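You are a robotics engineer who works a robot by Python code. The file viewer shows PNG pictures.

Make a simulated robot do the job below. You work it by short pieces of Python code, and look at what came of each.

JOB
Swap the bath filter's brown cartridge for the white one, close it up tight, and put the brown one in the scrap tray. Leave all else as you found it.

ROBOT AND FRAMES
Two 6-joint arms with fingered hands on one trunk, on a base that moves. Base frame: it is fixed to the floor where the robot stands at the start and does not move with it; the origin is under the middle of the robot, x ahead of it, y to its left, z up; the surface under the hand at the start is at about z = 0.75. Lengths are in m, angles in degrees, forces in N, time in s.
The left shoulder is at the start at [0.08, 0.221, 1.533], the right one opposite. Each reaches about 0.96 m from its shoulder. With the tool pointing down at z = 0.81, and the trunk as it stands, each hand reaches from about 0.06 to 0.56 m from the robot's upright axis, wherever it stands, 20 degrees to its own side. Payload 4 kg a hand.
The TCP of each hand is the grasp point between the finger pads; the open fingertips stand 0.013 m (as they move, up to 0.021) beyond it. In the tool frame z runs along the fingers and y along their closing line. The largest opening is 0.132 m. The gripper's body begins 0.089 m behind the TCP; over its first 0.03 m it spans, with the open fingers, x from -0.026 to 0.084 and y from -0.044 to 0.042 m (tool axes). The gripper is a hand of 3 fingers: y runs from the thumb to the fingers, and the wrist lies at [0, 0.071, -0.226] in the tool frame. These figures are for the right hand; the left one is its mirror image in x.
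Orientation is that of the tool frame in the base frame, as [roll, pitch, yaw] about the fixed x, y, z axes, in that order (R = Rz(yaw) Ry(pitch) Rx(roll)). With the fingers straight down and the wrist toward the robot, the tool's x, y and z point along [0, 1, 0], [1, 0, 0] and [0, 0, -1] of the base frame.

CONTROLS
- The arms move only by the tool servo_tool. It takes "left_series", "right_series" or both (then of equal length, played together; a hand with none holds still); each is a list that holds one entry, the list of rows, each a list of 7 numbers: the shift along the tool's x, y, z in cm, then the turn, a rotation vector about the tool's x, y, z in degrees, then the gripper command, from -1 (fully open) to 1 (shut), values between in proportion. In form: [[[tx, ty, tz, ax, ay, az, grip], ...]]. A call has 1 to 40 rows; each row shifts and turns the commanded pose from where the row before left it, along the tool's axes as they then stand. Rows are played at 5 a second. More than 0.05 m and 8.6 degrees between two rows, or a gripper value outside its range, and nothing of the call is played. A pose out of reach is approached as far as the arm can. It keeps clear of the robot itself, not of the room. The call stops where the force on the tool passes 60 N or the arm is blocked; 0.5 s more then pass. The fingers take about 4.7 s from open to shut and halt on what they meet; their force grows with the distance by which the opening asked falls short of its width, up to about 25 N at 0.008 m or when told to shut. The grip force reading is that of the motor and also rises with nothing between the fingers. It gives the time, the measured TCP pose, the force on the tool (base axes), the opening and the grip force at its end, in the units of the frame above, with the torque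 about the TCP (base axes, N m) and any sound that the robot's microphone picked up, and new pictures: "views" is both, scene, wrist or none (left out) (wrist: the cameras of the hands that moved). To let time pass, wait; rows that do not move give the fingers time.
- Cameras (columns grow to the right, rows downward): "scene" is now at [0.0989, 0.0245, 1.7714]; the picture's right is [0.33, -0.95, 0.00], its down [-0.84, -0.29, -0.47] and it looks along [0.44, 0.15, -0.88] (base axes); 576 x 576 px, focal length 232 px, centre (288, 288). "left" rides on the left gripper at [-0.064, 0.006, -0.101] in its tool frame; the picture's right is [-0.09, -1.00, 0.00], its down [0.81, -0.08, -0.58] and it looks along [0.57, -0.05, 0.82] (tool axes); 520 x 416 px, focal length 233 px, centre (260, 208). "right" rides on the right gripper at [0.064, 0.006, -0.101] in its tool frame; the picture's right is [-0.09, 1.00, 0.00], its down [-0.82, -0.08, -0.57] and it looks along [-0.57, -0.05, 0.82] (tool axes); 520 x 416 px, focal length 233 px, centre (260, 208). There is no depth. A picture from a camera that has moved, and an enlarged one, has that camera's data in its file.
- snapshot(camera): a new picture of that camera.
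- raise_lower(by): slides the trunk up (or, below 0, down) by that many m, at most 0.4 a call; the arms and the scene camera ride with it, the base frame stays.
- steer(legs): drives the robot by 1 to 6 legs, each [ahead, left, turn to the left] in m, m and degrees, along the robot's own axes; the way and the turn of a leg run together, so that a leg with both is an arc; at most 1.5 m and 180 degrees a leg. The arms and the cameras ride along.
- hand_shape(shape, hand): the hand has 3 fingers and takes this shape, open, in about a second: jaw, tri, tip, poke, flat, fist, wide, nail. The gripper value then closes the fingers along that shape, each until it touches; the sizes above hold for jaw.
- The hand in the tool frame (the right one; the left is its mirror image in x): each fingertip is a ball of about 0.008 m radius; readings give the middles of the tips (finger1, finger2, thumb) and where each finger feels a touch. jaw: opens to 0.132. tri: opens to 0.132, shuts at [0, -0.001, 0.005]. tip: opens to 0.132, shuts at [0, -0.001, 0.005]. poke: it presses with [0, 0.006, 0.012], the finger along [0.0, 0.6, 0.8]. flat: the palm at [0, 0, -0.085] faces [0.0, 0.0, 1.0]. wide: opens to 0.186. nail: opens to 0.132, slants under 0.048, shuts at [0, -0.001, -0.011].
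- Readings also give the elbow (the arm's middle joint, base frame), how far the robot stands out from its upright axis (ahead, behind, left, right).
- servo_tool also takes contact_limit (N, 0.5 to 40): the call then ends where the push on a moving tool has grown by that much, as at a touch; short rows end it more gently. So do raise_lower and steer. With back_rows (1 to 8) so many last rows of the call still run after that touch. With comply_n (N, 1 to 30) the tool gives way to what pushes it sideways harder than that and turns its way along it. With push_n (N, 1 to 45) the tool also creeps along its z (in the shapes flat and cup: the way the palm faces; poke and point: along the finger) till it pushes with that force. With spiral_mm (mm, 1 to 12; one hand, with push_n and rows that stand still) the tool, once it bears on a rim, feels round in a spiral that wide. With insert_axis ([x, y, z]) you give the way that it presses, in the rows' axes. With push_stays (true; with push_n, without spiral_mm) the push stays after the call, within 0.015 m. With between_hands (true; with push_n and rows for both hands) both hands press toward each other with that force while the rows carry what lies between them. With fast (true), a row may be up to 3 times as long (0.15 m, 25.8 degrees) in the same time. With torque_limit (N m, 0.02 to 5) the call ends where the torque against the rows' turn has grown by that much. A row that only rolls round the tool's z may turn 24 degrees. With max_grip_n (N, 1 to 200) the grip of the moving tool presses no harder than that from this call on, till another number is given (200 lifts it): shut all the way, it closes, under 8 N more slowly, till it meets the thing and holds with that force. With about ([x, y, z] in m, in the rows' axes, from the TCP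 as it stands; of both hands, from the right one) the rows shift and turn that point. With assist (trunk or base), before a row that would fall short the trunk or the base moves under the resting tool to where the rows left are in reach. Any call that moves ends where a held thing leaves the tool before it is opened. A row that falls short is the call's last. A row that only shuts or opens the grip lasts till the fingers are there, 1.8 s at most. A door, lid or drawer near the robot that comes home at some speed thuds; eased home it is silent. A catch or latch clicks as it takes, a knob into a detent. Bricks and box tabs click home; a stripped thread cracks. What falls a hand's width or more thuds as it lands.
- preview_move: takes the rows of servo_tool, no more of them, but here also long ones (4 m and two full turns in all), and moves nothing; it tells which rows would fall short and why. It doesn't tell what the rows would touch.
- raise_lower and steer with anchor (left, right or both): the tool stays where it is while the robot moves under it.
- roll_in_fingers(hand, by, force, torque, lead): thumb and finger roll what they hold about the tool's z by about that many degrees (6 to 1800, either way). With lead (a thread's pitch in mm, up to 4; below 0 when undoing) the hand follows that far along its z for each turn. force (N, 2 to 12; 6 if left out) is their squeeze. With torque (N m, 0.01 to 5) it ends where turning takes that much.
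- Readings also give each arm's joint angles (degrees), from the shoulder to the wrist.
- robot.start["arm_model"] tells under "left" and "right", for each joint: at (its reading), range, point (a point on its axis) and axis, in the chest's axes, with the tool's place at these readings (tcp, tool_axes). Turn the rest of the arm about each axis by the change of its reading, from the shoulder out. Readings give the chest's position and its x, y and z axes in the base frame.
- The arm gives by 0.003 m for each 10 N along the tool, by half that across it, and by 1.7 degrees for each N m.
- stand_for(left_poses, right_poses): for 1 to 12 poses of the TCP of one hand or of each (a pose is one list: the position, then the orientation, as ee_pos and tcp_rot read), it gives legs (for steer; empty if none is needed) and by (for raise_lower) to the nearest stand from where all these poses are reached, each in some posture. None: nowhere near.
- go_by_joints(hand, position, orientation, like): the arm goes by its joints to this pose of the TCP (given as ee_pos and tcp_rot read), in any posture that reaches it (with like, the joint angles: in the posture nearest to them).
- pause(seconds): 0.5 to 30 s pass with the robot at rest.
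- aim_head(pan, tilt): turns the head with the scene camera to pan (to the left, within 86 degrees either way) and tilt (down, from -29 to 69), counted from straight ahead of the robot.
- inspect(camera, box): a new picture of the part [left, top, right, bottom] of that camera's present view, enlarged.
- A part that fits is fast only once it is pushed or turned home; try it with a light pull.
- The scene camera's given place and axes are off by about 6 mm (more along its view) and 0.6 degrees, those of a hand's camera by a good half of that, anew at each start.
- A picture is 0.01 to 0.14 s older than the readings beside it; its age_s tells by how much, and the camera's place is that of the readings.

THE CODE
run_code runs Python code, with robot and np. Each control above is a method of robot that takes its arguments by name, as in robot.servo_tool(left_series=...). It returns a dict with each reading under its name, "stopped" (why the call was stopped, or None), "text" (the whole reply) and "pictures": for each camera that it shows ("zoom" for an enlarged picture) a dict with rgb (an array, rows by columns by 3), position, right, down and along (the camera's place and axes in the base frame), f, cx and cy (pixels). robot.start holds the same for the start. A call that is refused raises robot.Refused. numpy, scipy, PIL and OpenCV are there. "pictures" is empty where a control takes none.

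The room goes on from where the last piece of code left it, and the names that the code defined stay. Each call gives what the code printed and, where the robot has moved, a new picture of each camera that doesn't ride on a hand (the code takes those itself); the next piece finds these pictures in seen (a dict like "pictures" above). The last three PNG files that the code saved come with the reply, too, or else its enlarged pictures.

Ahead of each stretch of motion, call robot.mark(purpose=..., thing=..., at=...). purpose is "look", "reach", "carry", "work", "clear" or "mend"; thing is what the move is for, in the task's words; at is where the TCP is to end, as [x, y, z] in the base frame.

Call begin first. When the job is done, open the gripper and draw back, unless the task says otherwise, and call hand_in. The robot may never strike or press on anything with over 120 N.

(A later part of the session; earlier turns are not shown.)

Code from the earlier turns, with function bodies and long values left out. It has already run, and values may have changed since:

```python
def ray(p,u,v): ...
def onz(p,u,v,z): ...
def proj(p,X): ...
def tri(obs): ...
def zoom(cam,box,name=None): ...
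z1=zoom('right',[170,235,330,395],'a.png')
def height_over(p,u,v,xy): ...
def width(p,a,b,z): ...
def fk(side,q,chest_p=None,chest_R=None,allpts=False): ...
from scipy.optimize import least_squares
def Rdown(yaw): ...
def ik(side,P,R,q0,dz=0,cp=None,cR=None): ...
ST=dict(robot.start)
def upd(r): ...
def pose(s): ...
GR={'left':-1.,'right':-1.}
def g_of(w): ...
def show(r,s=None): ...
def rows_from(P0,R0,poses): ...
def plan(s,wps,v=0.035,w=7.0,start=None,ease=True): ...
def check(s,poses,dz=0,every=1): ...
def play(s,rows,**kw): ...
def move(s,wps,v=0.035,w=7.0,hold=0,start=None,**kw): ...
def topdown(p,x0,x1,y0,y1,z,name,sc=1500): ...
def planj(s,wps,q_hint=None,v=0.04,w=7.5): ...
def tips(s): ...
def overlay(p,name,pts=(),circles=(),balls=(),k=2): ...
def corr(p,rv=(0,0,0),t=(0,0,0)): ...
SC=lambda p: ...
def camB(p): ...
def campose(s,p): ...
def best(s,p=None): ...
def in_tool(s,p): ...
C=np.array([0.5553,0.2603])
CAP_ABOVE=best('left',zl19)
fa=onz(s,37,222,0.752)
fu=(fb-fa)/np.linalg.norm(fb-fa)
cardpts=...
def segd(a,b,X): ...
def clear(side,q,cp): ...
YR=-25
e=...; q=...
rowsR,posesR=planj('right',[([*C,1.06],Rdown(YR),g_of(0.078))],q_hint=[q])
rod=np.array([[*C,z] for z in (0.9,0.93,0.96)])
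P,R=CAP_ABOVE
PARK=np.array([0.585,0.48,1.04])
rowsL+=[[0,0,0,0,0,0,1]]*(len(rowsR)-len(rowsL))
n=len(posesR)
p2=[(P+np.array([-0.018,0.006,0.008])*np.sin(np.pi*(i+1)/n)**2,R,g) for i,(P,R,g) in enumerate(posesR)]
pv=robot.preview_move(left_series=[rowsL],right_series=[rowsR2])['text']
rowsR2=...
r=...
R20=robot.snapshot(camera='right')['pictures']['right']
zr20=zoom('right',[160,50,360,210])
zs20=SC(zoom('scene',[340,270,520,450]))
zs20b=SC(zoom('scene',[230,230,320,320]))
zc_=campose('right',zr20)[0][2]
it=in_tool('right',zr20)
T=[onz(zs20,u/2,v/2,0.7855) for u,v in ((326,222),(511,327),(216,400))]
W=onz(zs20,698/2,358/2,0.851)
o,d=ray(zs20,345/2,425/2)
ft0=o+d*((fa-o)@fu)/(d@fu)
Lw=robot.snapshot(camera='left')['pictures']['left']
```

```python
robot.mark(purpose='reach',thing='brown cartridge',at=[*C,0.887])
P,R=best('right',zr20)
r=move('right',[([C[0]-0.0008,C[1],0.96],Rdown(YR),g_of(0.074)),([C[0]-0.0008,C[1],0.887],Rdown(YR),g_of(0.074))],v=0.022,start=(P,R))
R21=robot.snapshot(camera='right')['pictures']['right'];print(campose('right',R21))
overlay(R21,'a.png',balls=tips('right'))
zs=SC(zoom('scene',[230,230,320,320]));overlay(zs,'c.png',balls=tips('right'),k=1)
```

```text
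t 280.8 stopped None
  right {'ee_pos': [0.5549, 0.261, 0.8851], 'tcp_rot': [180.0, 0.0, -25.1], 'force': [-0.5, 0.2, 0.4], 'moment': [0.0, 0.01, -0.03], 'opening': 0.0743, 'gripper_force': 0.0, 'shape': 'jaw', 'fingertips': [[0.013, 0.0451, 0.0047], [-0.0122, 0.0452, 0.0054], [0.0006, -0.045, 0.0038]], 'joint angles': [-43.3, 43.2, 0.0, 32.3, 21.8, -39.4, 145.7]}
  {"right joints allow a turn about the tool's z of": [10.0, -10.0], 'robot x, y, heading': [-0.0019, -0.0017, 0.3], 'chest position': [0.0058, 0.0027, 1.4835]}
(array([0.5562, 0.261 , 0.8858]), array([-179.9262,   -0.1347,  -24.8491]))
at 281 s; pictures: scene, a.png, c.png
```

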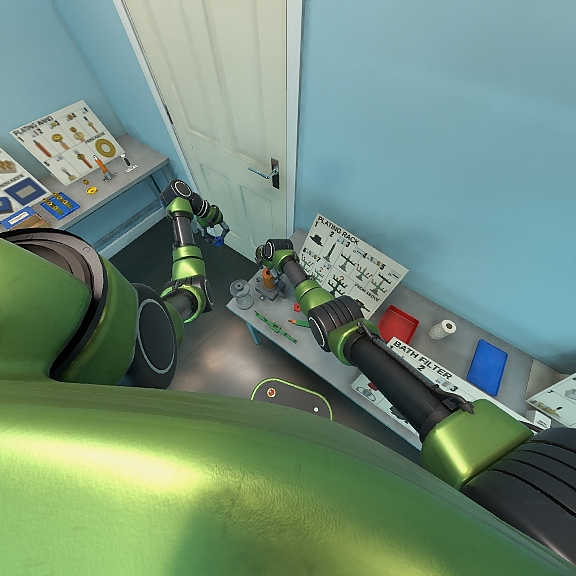

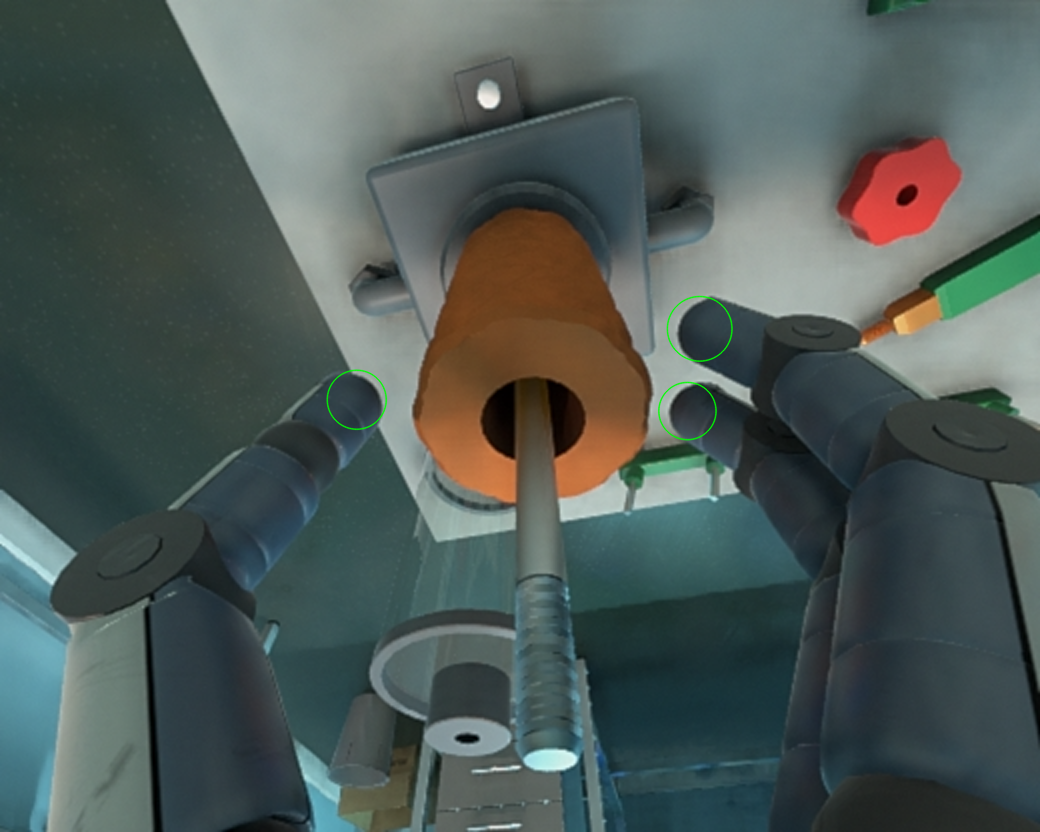

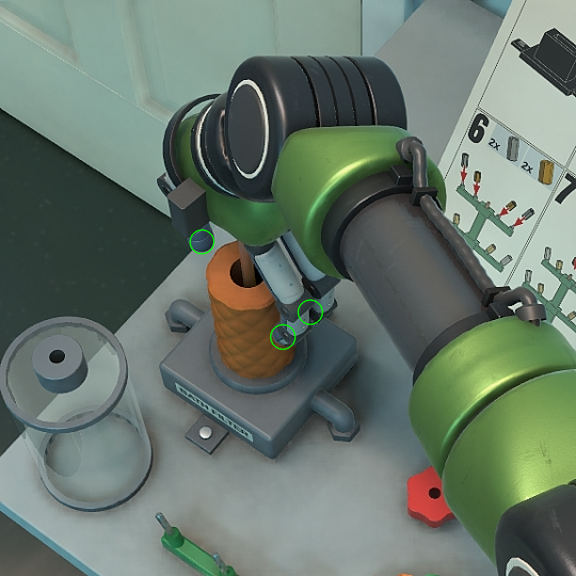

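```python
r=play('right',[[0,0,0,0,0,0,1]]*3,max_grip_n=15);show(r,'right')
R22=robot.snapshot(camera='right')['pictures']['right'];print(campose('right',R22))
CART_SEAT=best('right',R22)
overlay(R22,'a.png',balls=tips('right'))
TS=np.array([0.565,-0.323])
robot.mark(purpose='carry',thing='brown cartridge',at=[*TS,0.846])
P,R=CART_SEAT
rows=rows_from(P,R,[(P+[0,0,z],R,1) for z in (0.002,0.005,0.01,0.015,0.02,0.025,0.03)])
r=play('right',rows,contact_limit=10);show(r,'right')
R23=robot.snapshot(camera='right')['pictures']['right'];print(campose('right',R23))
overlay(R23,'b.png',balls=tips('right'))
zs=SC(zoom('scene',[230,230,320,320]));overlay(zs,'c.png',balls=tips('right'),k=1)
```

```text
t 283.7 stopped None
  right {'ee_pos': [0.5533, 0.2594, 0.8851], 'tcp_rot': [180.0, 0.0, -25.0], 'force': [-0.2, -0.1, -0.3], 'mean force': [0.03, -0.2, -0.07], 'moment': [0.01, 0.0, 0.03], 'opening': 0.0475, 'gripper_force': 14.6, 'shape': 'jaw', 'fingertips': [[0.0119, 0.0321, 0.0045], [-0.0123, 0.0334, 0.0054], [-0.0005, -0.0306, 0.004]], 'touch': [[0.0094, 0.0273, 0.0054], [-0.0107, 0.0278, 0.0048], [-0.0018, -0.0245, 0.0039]], 'joint angles': [-43.4, 42.9, 0.0, 33.1, 21.6, -39.8, 146.0]}
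  {"right joints allow a turn about the tool's z of": [10.0, -10.0], 'robot x, y, heading': [-0.0019, -0.0017, 0.3], 'chest position': [0.0059, 0.0028, 1.4835]}
(array([0.5549, 0.2605, 0.8865]), array([179.9688,  -0.1455, -24.8552]))
t 285.6 stopped None
  right {'ee_pos': [0.5538, 0.2599, 0.9185], 'tcp_rot': [180.0, 0.0, -25.1], 'force': [-1.2, -0.3, -1.7], 'moment': [0.0, 0.0, -0.03], 'opening': 0.0475, 'gripper_force': 14.7, 'shape': 'jaw', 'fingertips': [[0.0119, 0.0321, 0.0045], [-0.0123, 0.0334, 0.0054], [-0.0005, -0.0306, 0.004]], 'touch': [[0.0088, 0.0268, 0.005], [-0.011, 0.0276, 0.0048], [-0.0004, -0.0245, 0.0033]], 'joint angles': [-43.3, 39.6, 0.0, 44.5, 18.7, -47.4, 150.0]}
  {"right joints allow a turn about the tool's z of": [10.0, -30.0], 'robot x, y, heading': [-0.0019, -0.0017, 0.3], 'chest position': [0.0059, 0.0027, 1.4835]}
(array([0.5556, 0.2589, 0.9174]), array([-179.9679,   -0.0742,  -24.9192]))
at 286 s; pictures: scene, a.png, b.png, c.png
```

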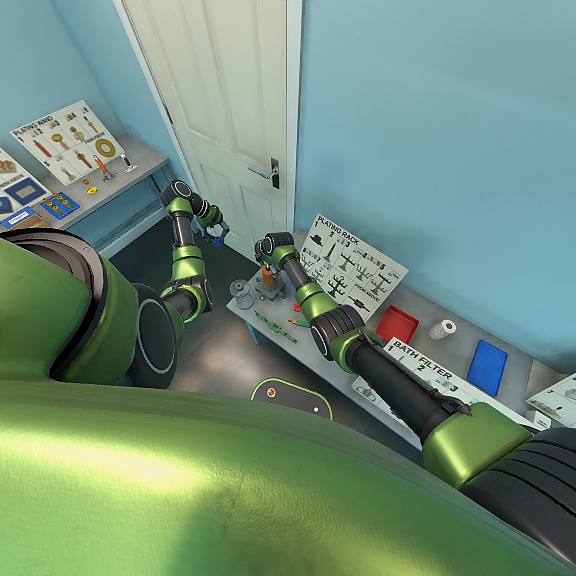

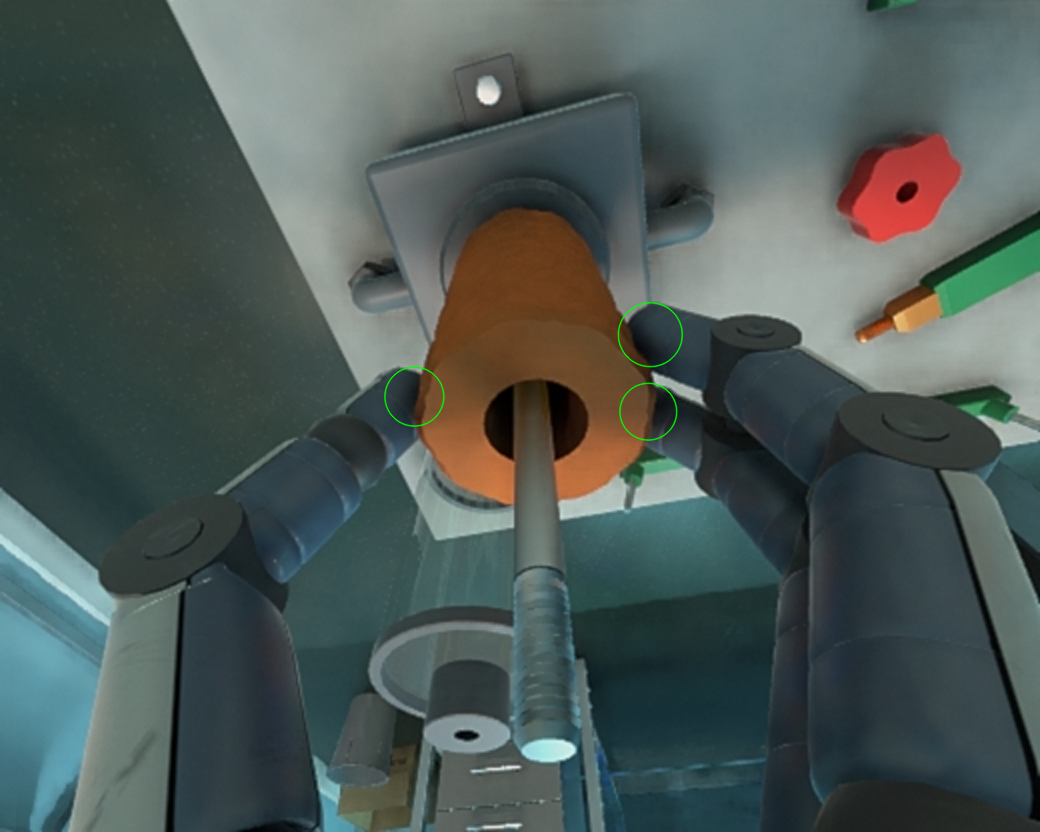

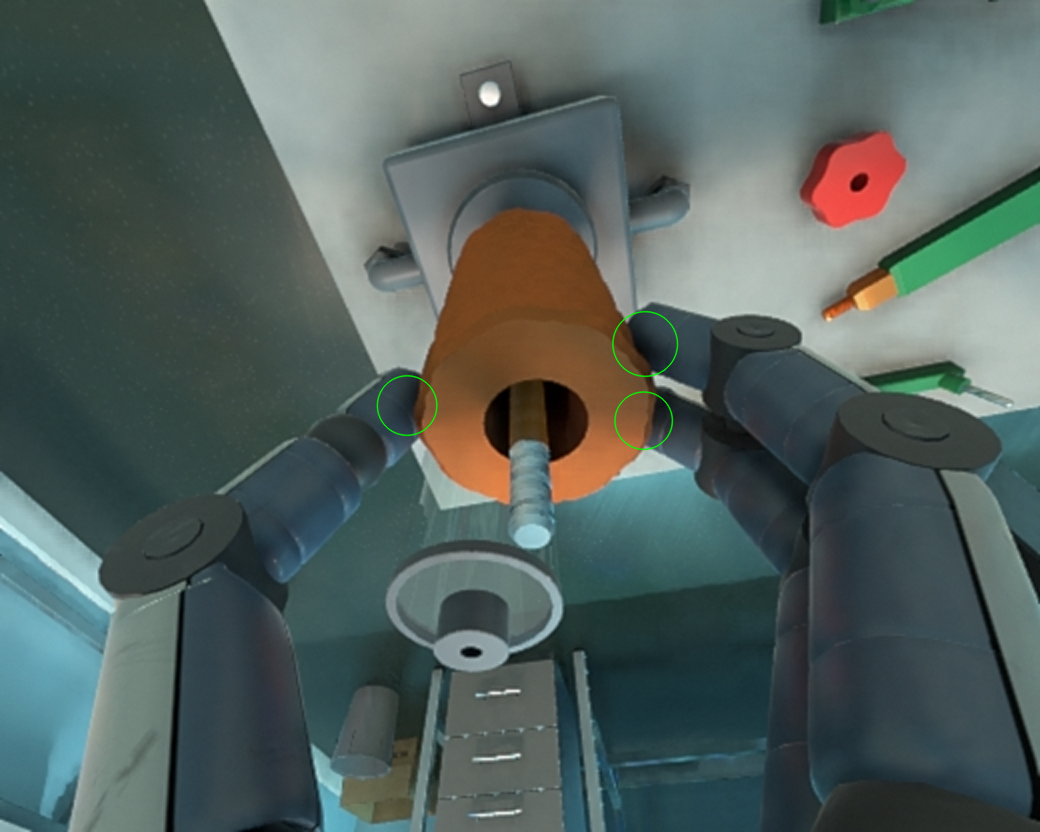

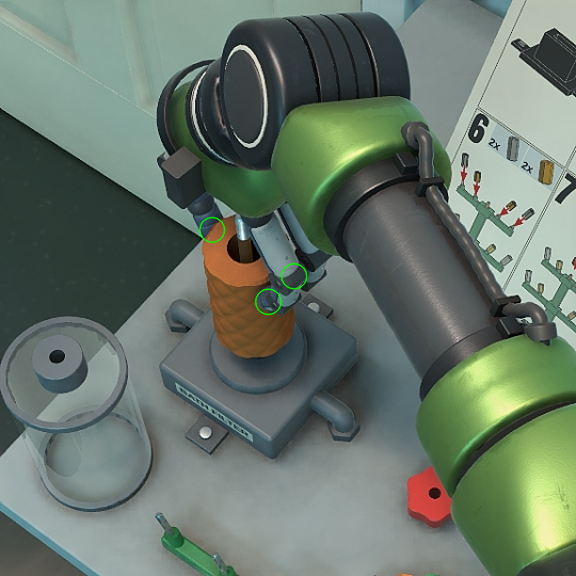

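```python
TS=np.array([0.563,-0.329]);W=np.array([0.579,-0.481])
cp0=np.array(ST['chest position']);q=ST['right_joint angles']
for dz in (0,0.05,0.08):
    print('dz',dz)
    for X,y in (([*TS,0.846],-50),([*TS,0.846],-70),([*TS,0.95],-70),([*W,0.843],-50),([*W,0.843],-70),([*C,1.08],-25)):
        q2,e=ik('right',np.array(X),Rdown(y),q,cp=cp0+[0,0,dz]);print('  ',np.array(X),y,np.round(q2),round(e,1),clear('right',q2,cp0+[0,0,dz]))
```

```text
dz 0
   [ 0.563 -0.329  0.846] -50 [ 20.  12.   0.  76.  36. -69. 112.] 0.0 [0.146 0.044 0.016 0.053 0.078 0.033]
   [ 0.563 -0.329  0.846] -70 [ 18.   9.   0.  80.  28. -58. 134.] 0.0 [0.16  0.056 0.013 0.053 0.078 0.054]
   [ 0.563 -0.329  0.95 ] -70 [ 18.   9.   0.  97.  24. -74. 142.] 0.0 [0.159 0.072 0.072 0.077 0.102 0.023]
   [ 0.579 -0.481  0.843] -50 [ 35.  28.   0.  51.  41. -72.  95.] 0.0 [0.115 0.036 0.047 0.187 0.212 0.176]
   [ 0.579 -0.481  0.843] -70 [ 33.  23.   0.  59.  36. -61. 114.] 0.0 [0.117 0.029 0.034 0.183 0.212 0.198]
   [0.5553 0.2603 1.08  ] -25 [-43.  41.   0.  69.  15. -72. 158.] 0.0 [0.236 0.246 0.299 0.304 0.271 0.279]
dz 0.05
   [ 0.563 -0.329  0.846] -50 [ 20.  14.   0.  64.  39. -62. 106.] 0.0 [0.168 0.068 0.039 0.053 0.078 0.033]
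   [ 0.563 -0.329  0.846] -70 [ 18.  11.   0.  69.  31. -50. 128.] 0.0 [0.179 0.076 0.033 0.053 0.078 0.054]
   [ 0.563 -0.329  0.95 ] -70 [ 18.   8.   0.  89.  25. -66. 139.] 0.0 [0.189 0.101 0.095 0.077 0.102 0.023]
   [ 0.579 -0.481  0.843] -50 [ 35.  35.   0.  31.  45. -62.  84.] 0.0 [0.17  0.09  0.093 0.187 0.212 0.176]
   [ 0.579 -0.481  0.843] -70 [ 33.  28.   0.  43.  41. -52. 106.] 0.0 [0.157 0.071 0.07  0.183 0.212 0.198]
   [0.5553 0.2603 1.08  ] -25 [-43.  39.   0.  63.  15. -66. 157.] 0.0 [0.265 0.275 0.313 0.304 0.271 0.279]
dz 0.08
   [ 0.563 -0.329  0.846] -50 [ 20.  16.   0.  56.  42. -57. 101.] 0.0 [0.185 0.085 0.053 0.053 0.078 0.033]
   [ 0.563 -0.329  0.846] -70 [ 18.  13.   0.  61.  34. -45. 124.] 0.0 [0.193 0.091 0.045 0.053 0.078 0.054]
   [ 0.563 -0.329  0.95 ] -70 [ 18.   8.   0.  84.  27. -62. 136.] 0.0 [0.207 0.119 0.108 0.077 0.102 0.023]
   [ 0.579 -0.481  0.843] -50 [ 34.  41.   0.  12.  51. -52.  73.] 7.7 [0.223 0.135 0.12  0.181 0.208 0.172]
   [ 0.579 -0.481  0.843] -70 [ 33.  34.   0.  26.  48. -44.  96.] 0.0 [0.196 0.108 0.098 0.183 0.212 0.198]
   [0.5553 0.2603 1.08  ] -25 [-43.  39.   0.  59.  16. -61. 155.] 0.0 [0.287 0.296 0.324 0.304 0.271 0.279]
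at 286 s; pictures: none, as the robot has not moved
```

```python
TS=np.array([0.560,-0.336]);YT=-70
robot.mark(purpose='carry',thing='brown cartridge',at=[*TS,0.846])
r=upd(robot.raise_lower(by=0.055));show(r,'right')
P,R=best('right')
rows,poses=plan('right',[([P[0],P[1],1.068],R,1),([P[0]-0.003,P[1]-0.015,1.083],Rdown(-26),1),([0.52,-0.05,1.085],Rdown(-42),1),([0.53,-0.30,1.075],Rdown(-65),1),([0.552,-0.345,0.99],Rdown(YT),1),([*TS,0.90],Rdown(YT),1)],v=0.035,w=6,start=(P,R))
def checkc(s,poses,every=2):
    q=ST[s+'_joint angles'];cp=np.array(ST['chest position'])
    for i,(P,R,g) in enumerate(poses):
        q,e=ik(s,P,R,q,cp=cp)
        if i%every==0 or e>1 or i==len(poses)-1: print(i,P,np.round(q).astype(int),round(e,1),clear(s,q,cp),round(segd(P,P+R@[0,0,0.095],cardpts)-0.028,3))
checkc('right',poses)
pv=robot.preview_move(right_series=[rows])['text'];print(pv)
```

```text
t 286.8 stopped None
  right {'ee_pos': [0.5545, 0.2584, 0.9708], 'tcp_rot': [180.0, 0.0, -25.1], 'force': [-0.1, 0.3, -0.7], 'moment': [0.03, -0.02, -0.01], 'opening': 0.0475, 'gripper_force': 15.3, 'shape': 'jaw', 'fingertips': [[0.0119, 0.0321, 0.0045], [-0.0123, 0.0334, 0.0054], [-0.0005, -0.0306, 0.004]], 'touch': [[0.0085, 0.0269, 0.0054], [-0.0114, 0.0281, 0.0051], [-0.0013, -0.0253, 0.0043]], 'joint angles': [-43.2, 39.5, 0.0, 44.5, 18.8, -47.5, 149.9]}
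  {'robot x, y, heading': [-0.0019, -0.0017, 0.3], 'chest position': [0.0033, 0.0025, 1.5368]}
0 [0.5546 0.2579 0.9853] [-43  40   0  45  19 -49 150] 0.0 [0.271 0.275 0.293 0.257 0.221 0.232] 0.172
2 [0.5546 0.2579 1.0448] [-43  39   0  58  16 -60 154] 0.0 [0.266 0.275 0.303 0.286 0.251 0.262] 0.202
4 [0.5491 0.2275 1.0833] [-41  35   0  71  15 -69 158] 0.0 [0.246 0.256 0.29  0.3   0.268 0.273] 0.215
6 [0.5395 0.1656 1.0842] [-37  27   0  85  14 -74 159] 0.0 [0.216 0.224 0.249 0.287 0.257 0.254] 0.201
8 [0.5302 0.0963 1.0847] [-32  20   0  96  15 -78 159] 0.0 [0.2   0.197 0.214 0.272 0.244 0.234] 0.185
10 [0.523  0.0241 1.0849] [-25  13   0 105  17 -82 157] 0.0 [0.199 0.175 0.19  0.254 0.23  0.206] 0.166
12 [ 0.52   -0.0463  1.085 ] [-17   9   0 111  19 -85 153] 0.0 [0.203 0.163 0.178 0.235 0.214 0.15 ] 0.145
14 [ 0.5207 -0.1191  1.0844] [ -8   6   0 114  21 -86 151] 0.0 [0.207 0.158 0.173 0.199 0.199 0.106] 0.119
16 [ 0.5229 -0.1953  1.0825] [  2   5   0 115  23 -87 148] 0.0 [0.208 0.153 0.168 0.176 0.184 0.088] 0.09
18 [ 0.5265 -0.2629  1.0789] [ 11   6   0 113  25 -88 145] 0.0 [0.203 0.147 0.162 0.175 0.19  0.092] 0.074
20 [ 0.5325 -0.311   1.0691] [ 17   7   0 110  25 -86 144] 0.0 [0.196 0.14  0.154 0.168 0.193 0.074] 0.082
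22 [ 0.5499 -0.3438  1.0028] [ 20   8   0  98  26 -75 139] 0.0 [0.193 0.118 0.124 0.121 0.146 0.042] 0.086
24 [ 0.558  -0.343   0.9368] [ 20   9   0  86  27 -64 135] 0.0 [0.191 0.101 0.089 0.084 0.109 0.04 ] 0.081
26 [ 0.56  -0.336  0.9  ] [ 19   9   0  79  28 -58 133] 0.0 [0.19  0.092 0.067 0.069 0.094 0.041] 0.074
every row is in reach
right fingertips at the last pose, as now bent (base frame): [[0.533, -0.357, 0.894], [0.524, -0.334, 0.895], [0.588, -0.324, 0.895]]
at 287 s; pictures: scene
```

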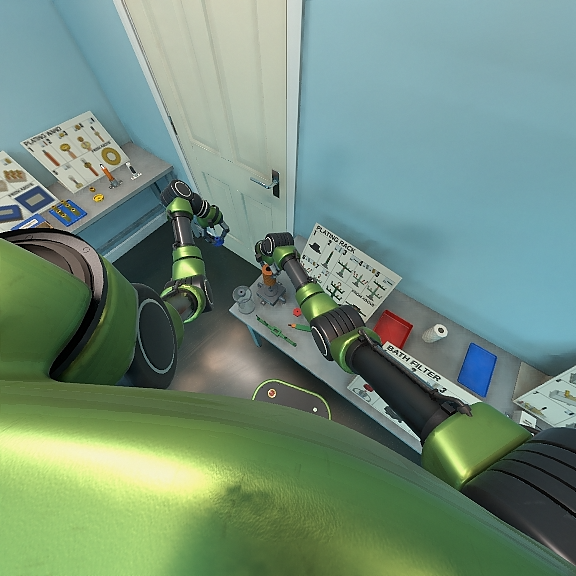

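```python
rows,poses=plan('right',[([P[0],P[1]+0.001,1.08],R,1),([P[0]-0.003,P[1]-0.012,1.093],Rdown(-26),1),([0.52,-0.05,1.09],Rdown(-42),1),([0.53,-0.30,1.075],Rdown(-65),1),([0.552,-0.345,0.99],Rdown(YT),1),([*TS,0.895],Rdown(YT),1)],v=0.03,w=6,start=(P,R))
r=play('right',rows);show(r,'right')
R24=robot.snapshot(camera='right')['pictures']['right'];print(campose('right',R24))
overlay(R24,'a.png',balls=tips('right'),circles=[([*TS,0.753],0.028)])
zs24=SC(zoom('scene',[340,270,520,450]));overlay(zs24,'b.png',balls=tips('right'),k=2)
zs24b=SC(zoom('scene',[246,262,296,312]));overlay(zs24b,'c.png',k=2)
```

```text
t 294.3 stopped None
  right {'ee_pos': [0.5626, -0.3334, 0.8958], 'tcp_rot': [-180.0, 0.3, -70.0], 'force': [0.1, 0.3, -0.6], 'moment': [-0.01, -0.04, 0.01], 'opening': 0.0475, 'gripper_force': 15.0, 'shape': 'jaw', 'fingertips': [[0.0119, 0.0321, 0.0045], [-0.0123, 0.0334, 0.0054], [-0.0005, -0.0306, 0.004]], 'touch': [[0.0092, 0.0271, 0.0049], [-0.0115, 0.0283, 0.0051], [-0.0006, -0.0253, 0.0036]], 'joint angles': [18.5, 8.9, 0.0, 79.1, 28.3, -58.1, 132.9]}
  {"right joints allow a turn about the tool's z of": [20.0, -320.0], 'robot x, y, heading': [-0.0019, -0.0017, 0.3], 'chest position': [0.0031, 0.0001, 1.537]}
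(array([ 0.562 , -0.3339,  0.8956]), array([179.9202,   0.1995, -70.0033]))
at 294 s; pictures: scene, a.png, b.png, c.png
```

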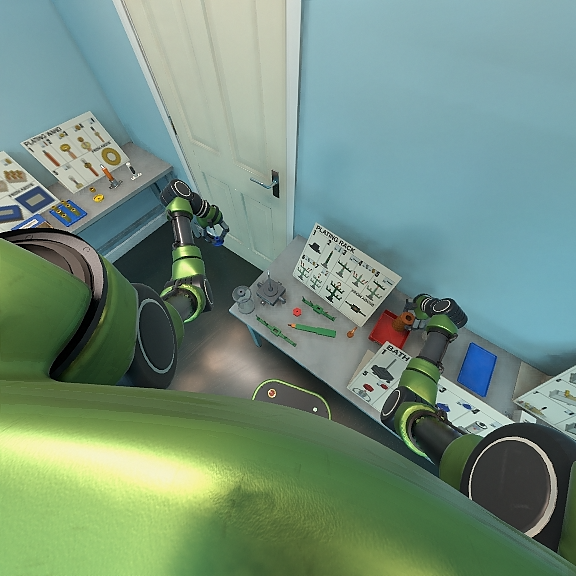

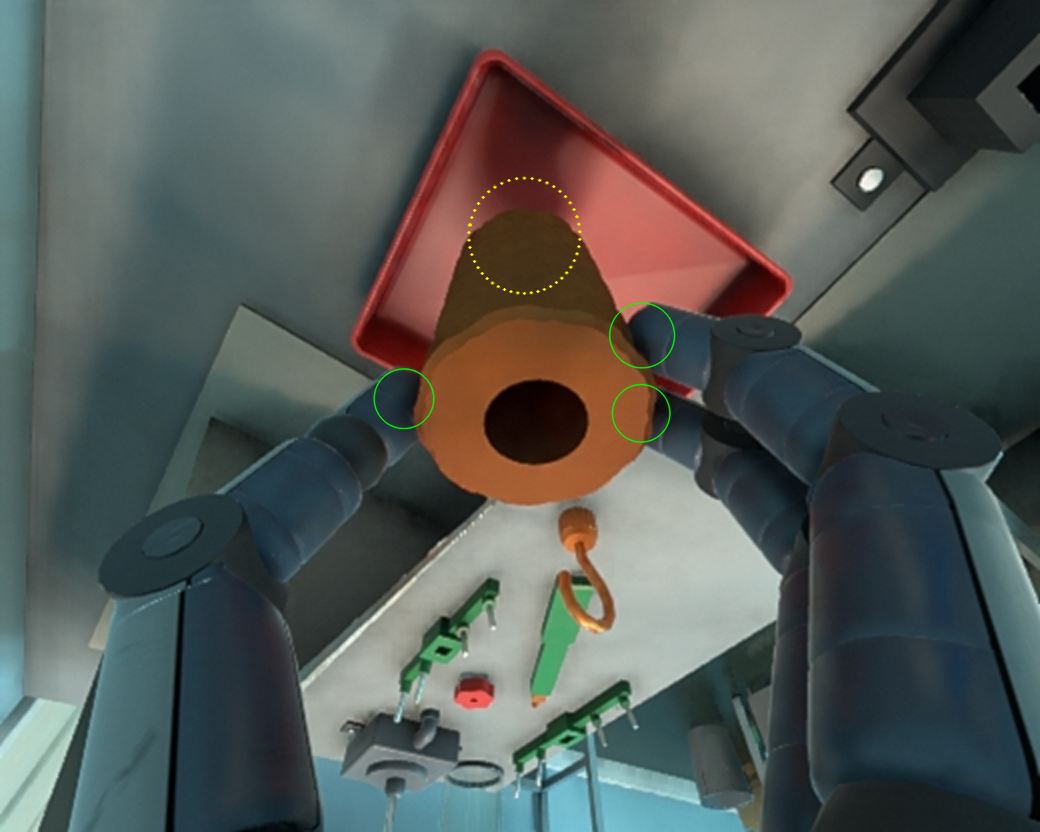

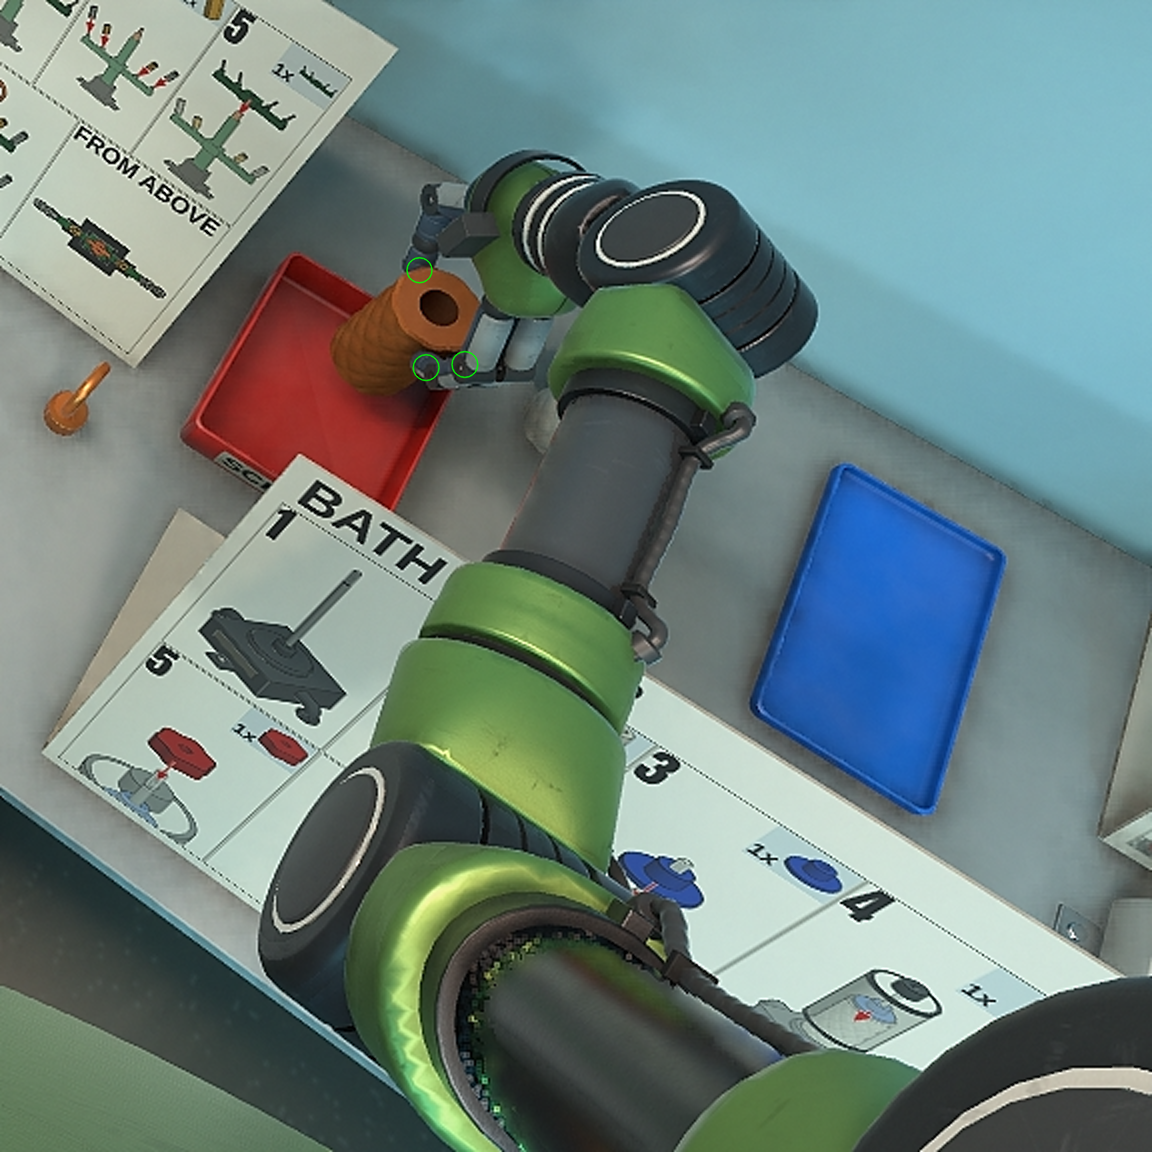

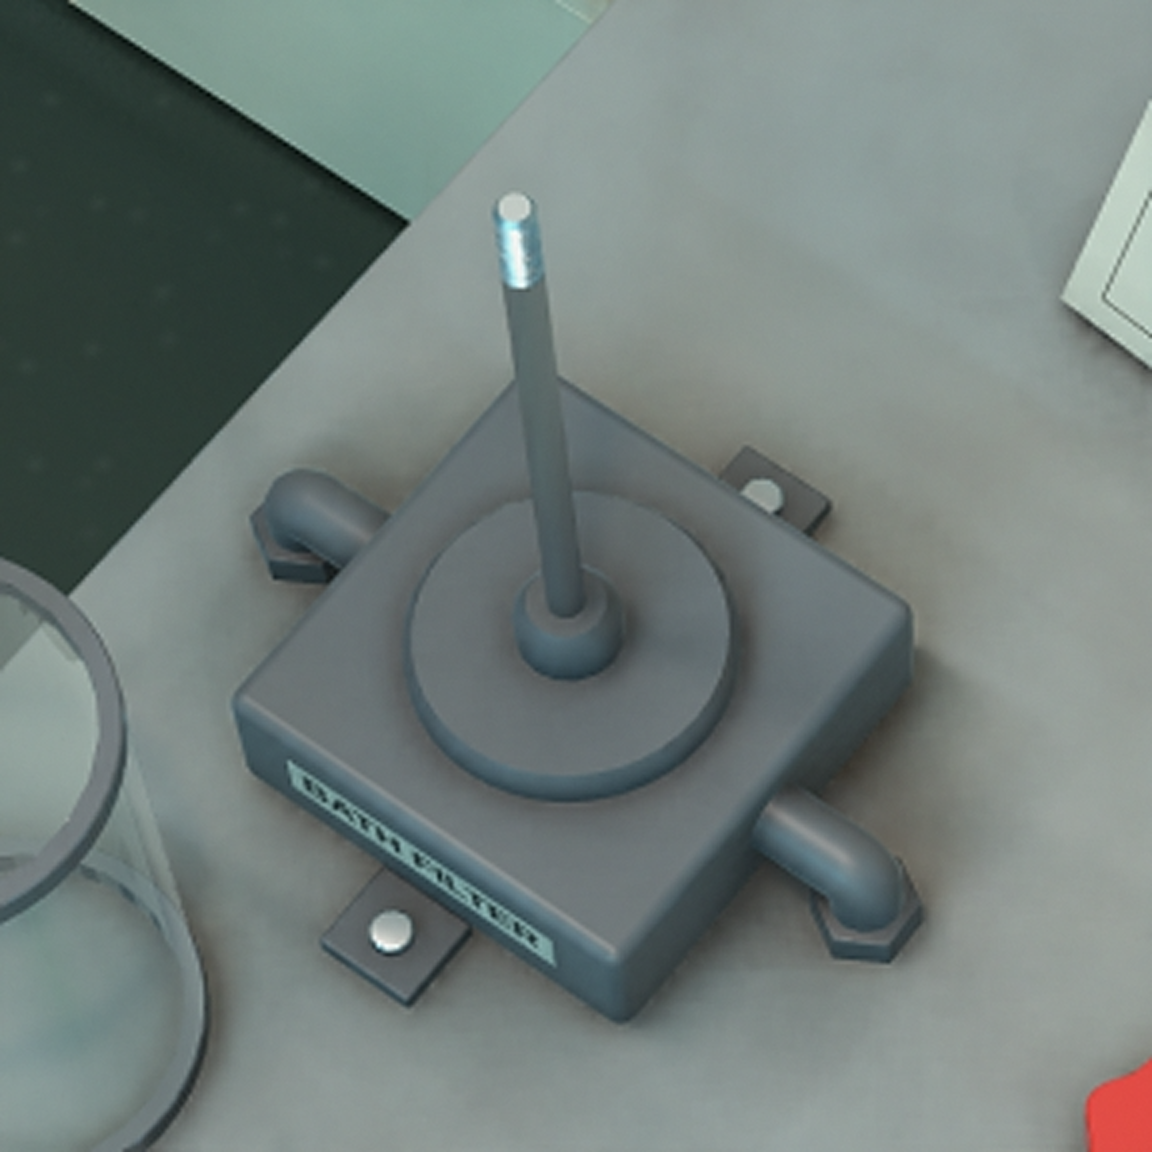

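```python
r=play('right',[[-0.03,0.05,0.5,0,0,0,1]]*8+[[0,0,0.2,0,0,0,1]]*11,contact_limit=3);show(r,'right')
R25=robot.snapshot(camera='right')['pictures']['right'];print(campose('right',R25))
overlay(R25,'a.png',k=1)
```

```text
t 298.0 stopped stopped in row 16 (right hand): the force on the tool changed by as much as was asked; the commanded pose now lies on the row's line, as far along as the tool got
  right {'ee_pos': [0.5536, -0.3343, 0.8459], 'tcp_rot': [-180.0, 0.3, -70.0], 'force': [-1.2, -0.1, -0.8], 'moment': [0.02, -0.01, 0.02], 'opening': 0.0481, 'gripper_force': 14.9, 'shape': 'jaw', 'fingertips': [[0.0115, 0.0311, 0.0053], [-0.012, 0.0319, 0.0056], [-0.0005, -0.0316, 0.0037]], 'touch': [[0.009, 0.0253, 0.0059], [-0.0104, 0.027, 0.0052], [-0.0011, -0.0264, 0.0042]], 'joint angles': [18.9, 9.7, 0.0, 69.5, 31.6, -50.6, 127.1]}
  {"right joints allow a turn about the tool's z of": [30.0, -110.0], 'robot x, y, heading': [-0.0019, -0.0017, 0.3], 'chest position': [0.0034, -0.0001, 1.537], 'stopped in row 16 (right hand)': "the force on the tool changed by as much as was asked; the commanded pose now lies on the row's line, as far along as the tool got"}
(array([ 0.5555, -0.3358,  0.8448]), array([179.833 ,   0.2373, -69.9368]))
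at 298 s; pictures: scene, a.png
```

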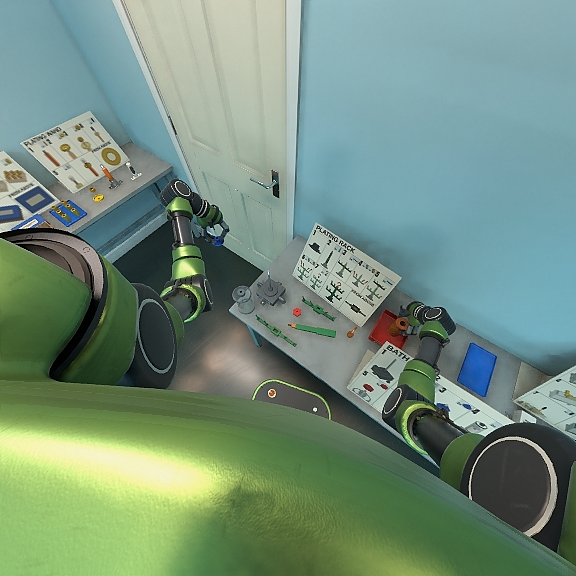

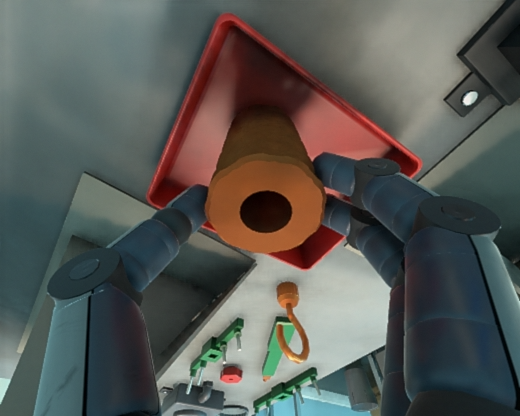

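```python
robot.mark(purpose='clear',thing='brown cartridge',at=[0.555,-0.335,0.89])
g=g_of(0.076)
r=play('right',[[0,0,0.06,0,0,0,1],[0,0,0,0,0,0,g]]);show(r,'right')
P,R=best('right')
robot.mark(purpose='reach',thing='white cartridge',at=[*W,0.895])
r=move('right',[(P+[0,-0.001,0.035],R,g),([0.562,-0.385,0.91],Rdown(YT),g),([W[0]-0.002,W[1]+0.012,0.908],Rdown(YT),g),([*W,0.893],Rdown(YT),g)],v=0.022,start=(P,R))
R26=robot.snapshot(camera='right')['pictures']['right'];print(campose('right',R26))
overlay(R26,'a.png',balls=tips('right'))
zr26=zoom('right',[160,90,360,250]);overlay(zr26,'b.png')
zs26=SC(zoom('scene',[365,280,485,400]));overlay(zs26,'c.png',balls=tips('right'),k=2)
```

```text
t 299.4 stopped None
  right {'ee_pos': [0.555, -0.3336, 0.8436], 'tcp_rot': [-180.0, 0.3, -70.0], 'force': [0.6, -0.1, 0.4], 'moment': [0.0, 0.03, 0.03], 'opening': 0.0743, 'gripper_force': 0.1, 'shape': 'jaw', 'fingertips': [[0.0121, 0.0457, 0.0048], [-0.0123, 0.0449, 0.0046], [-0.0001, -0.0468, 0.0041]], 'joint angles': [18.9, 9.7, 0.0, 69.1, 31.8, -50.3, 126.8]}
  {"right joints allow a turn about the tool's z of": [30.0, -110.0], 'robot x, y, heading': [-0.0019, -0.0017, 0.3], 'chest position': [0.003, 0.0001, 1.537]}
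t 302.3 stopped None
  right {'ee_pos': [0.581, -0.4804, 0.8964], 'tcp_rot': [179.9, -0.2, -69.9], 'force': [-0.2, -0.2, 0.8], 'moment': [0.0, -0.01, 0.0], 'opening': 0.0744, 'gripper_force': 0.1, 'shape': 'jaw', 'fingertips': [[0.0121, 0.0457, 0.0048], [-0.0124, 0.0467, 0.0055], [-0.0001, -0.0468, 0.0041]], 'joint angles': [33.3, 23.0, 0.0, 59.3, 36.1, -60.8, 114.6]}
  {"right joints allow a turn about the tool's z of": [40.0, -60.0], 'robot x, y, heading': [-0.0019, -0.0017, 0.3], 'chest position': [0.0044, -0.0004, 1.5378]}
(array([ 0.5811, -0.4818,  0.8951]), array([179.8854,  -0.2802, -69.922 ]))
at 302 s; pictures: scene, a.png, b.png, c.png
```

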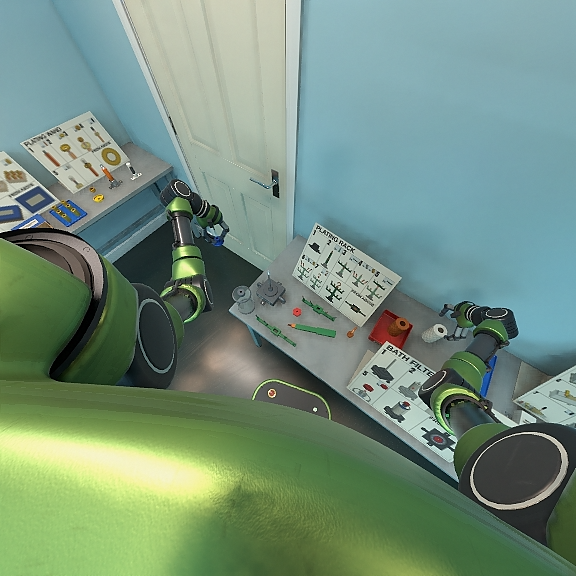

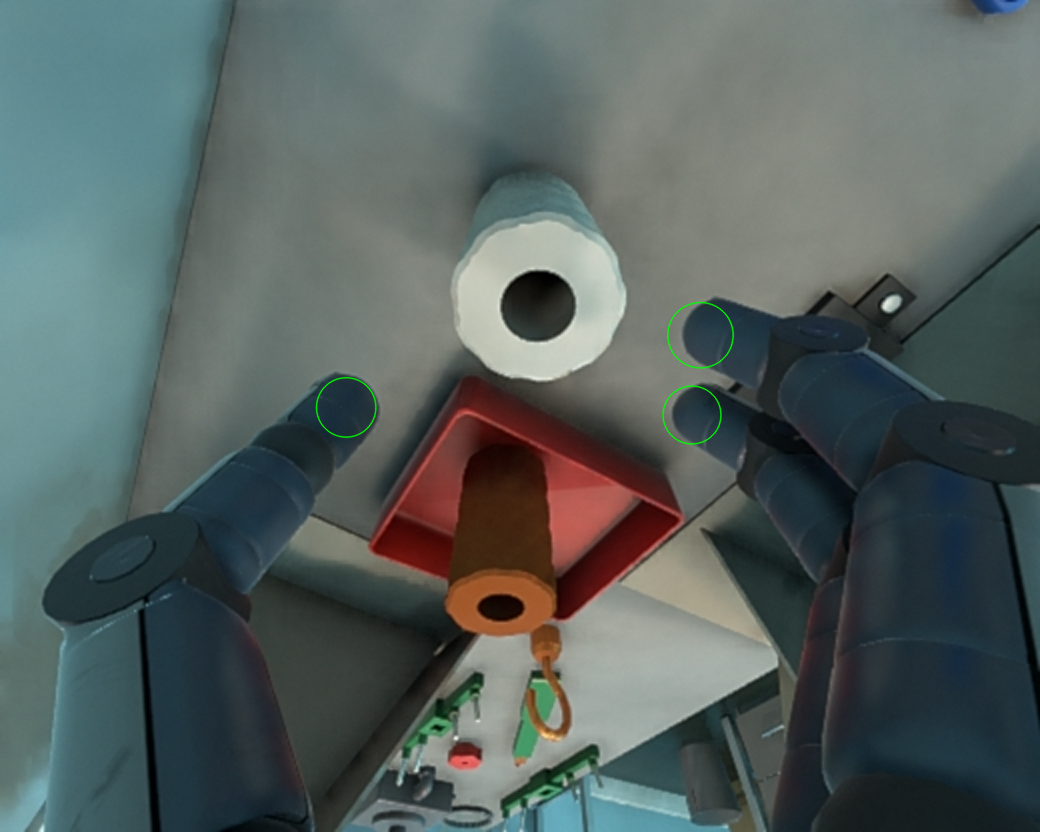

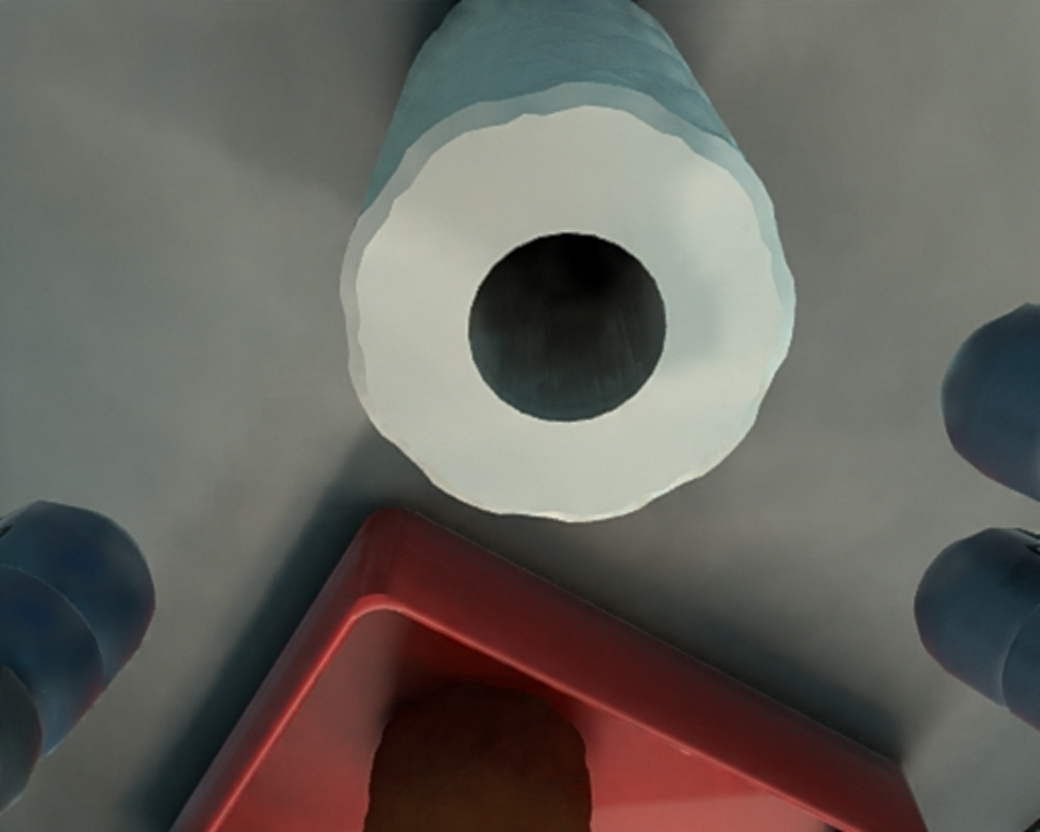

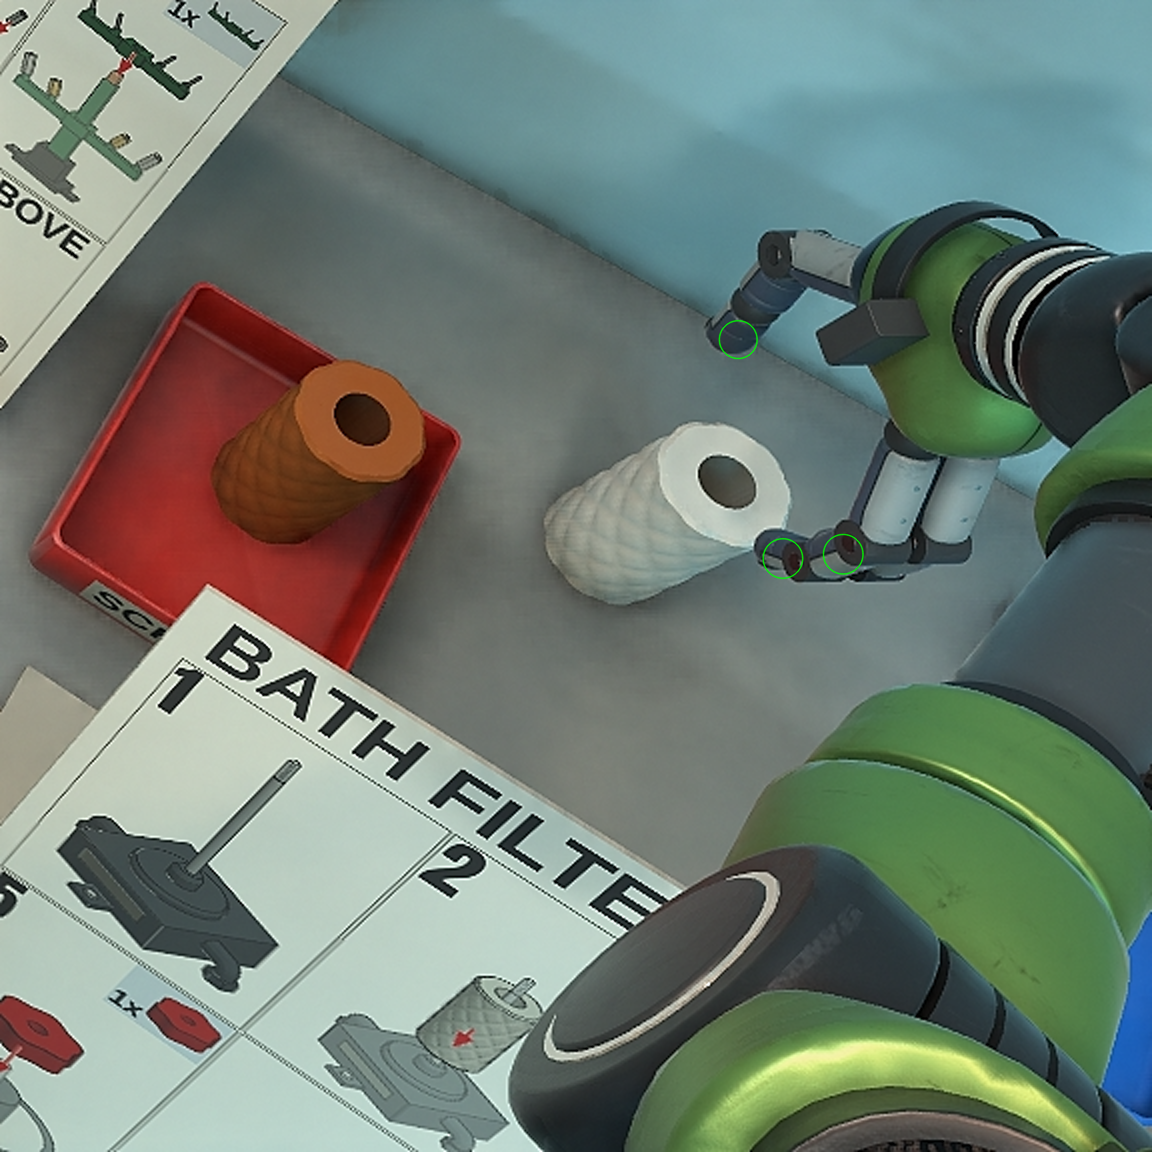

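```python
from scipy.ndimage import map_coordinates,gaussian_filter
def edgepts(p,c,ab,band=0.18,n=48,angs=None):
    im=gaussian_filter(p['rgb'].astype(float),(0.7,0.7,0));pts=[]
    for t in (np.linspace(0,2*np.pi,n,endpoint=False) if angs is None else np.radians(angs)):
        rr=np.linspace(1-band,1+band,61);u=c[0]+ab[0]*rr*np.cos(t);v=c[1]+ab[1]*rr*np.sin(t)
        prof=np.stack([map_coordinates(im[...,k],[v-0.5,u-0.5],order=3) for k in range(3)],1)
        gk=np.linalg.norm(np.gradient(prof,axis=0),axis=1);i=gk.argmax();pts.append((u[i],v[i]))
    return np.array(pts)
def fitcirc(p,pts,z):
    X=np.array([onz(p,u,v,z) for u,v in pts])[:,:2]
    s=least_squares(lambda x:(np.linalg.norm(X-x[:2],axis=1)-x[2])*1000,[*X.mean(0),X.std(0).mean()*1.4],loss='soft_l1',f_scale=0.1)
    return np.array([*s.x[:2],z]),s.x[2],np.median(np.abs(s.fun))
def circ3(p,pts,rad,z0):
    c,r_,e=fitcirc(p,pts,z0);o=np.array(p['position']);return o+(c-o)*rad/r_,e
pb=edgepts(R22,(268,211),(26,21));pw=edgepts(zr26,(283.5,163.7),(49.5,47.3))
b,eb=circ3(in_tool('right',R22),pb,0.012,0);w,ew=circ3(in_tool('right',zr26),pw,0.012,0.04);print(b,eb,w,ew)
d=w-b;print(d)
robot.mark(purpose='reach',thing='white cartridge',at=[0.579,-0.482,0.843])
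P,R=best('right',zr26)
r=move('right',[(P+R@[d[0],d[1],d[2]*0.4],Rdown(YT),g),(P+R@d,Rdown(YT),g_of(0.07))],v=0.015,start=(P,R))
R27=robot.snapshot(camera='right')['pictures']['right'];print(campose('right',R27))
overlay(R27,'a.png',balls=tips('right'))
```

```text
[ 0.0009  0.0038 -0.0149] 0.07379796627807016 [0.0072 0.0064 0.039 ] 0.026879639788483962
[0.0063 0.0026 0.0539]
t 304.1 stopped None
  right {'ee_pos': [0.5804, -0.4881, 0.8402], 'tcp_rot': [180.0, 0.3, -70.1], 'force': [-0.4, 0.1, -0.5], 'moment': [0.0, -0.04, 0.0], 'opening': 0.0694, 'gripper_force': 0.0, 'shape': 'jaw', 'fingertips': [[0.0121, 0.0425, 0.0052], [-0.0114, 0.0423, 0.006], [0.0007, -0.0439, 0.0043]], 'joint angles': [34.2, 29.4, 0.0, 39.0, 42.4, -50.9, 103.5]}
  {"right joints allow a turn about the tool's z of": [40.0, -20.0], 'robot x, y, heading': [-0.0019, -0.0017, 0.3], 'chest position': [0.0043, -0.0003, 1.5378]}
(array([ 0.581 , -0.4894,  0.8406]), array([179.868 ,   0.28  , -70.0985]))
at 304 s; pictures: scene, a.png
```

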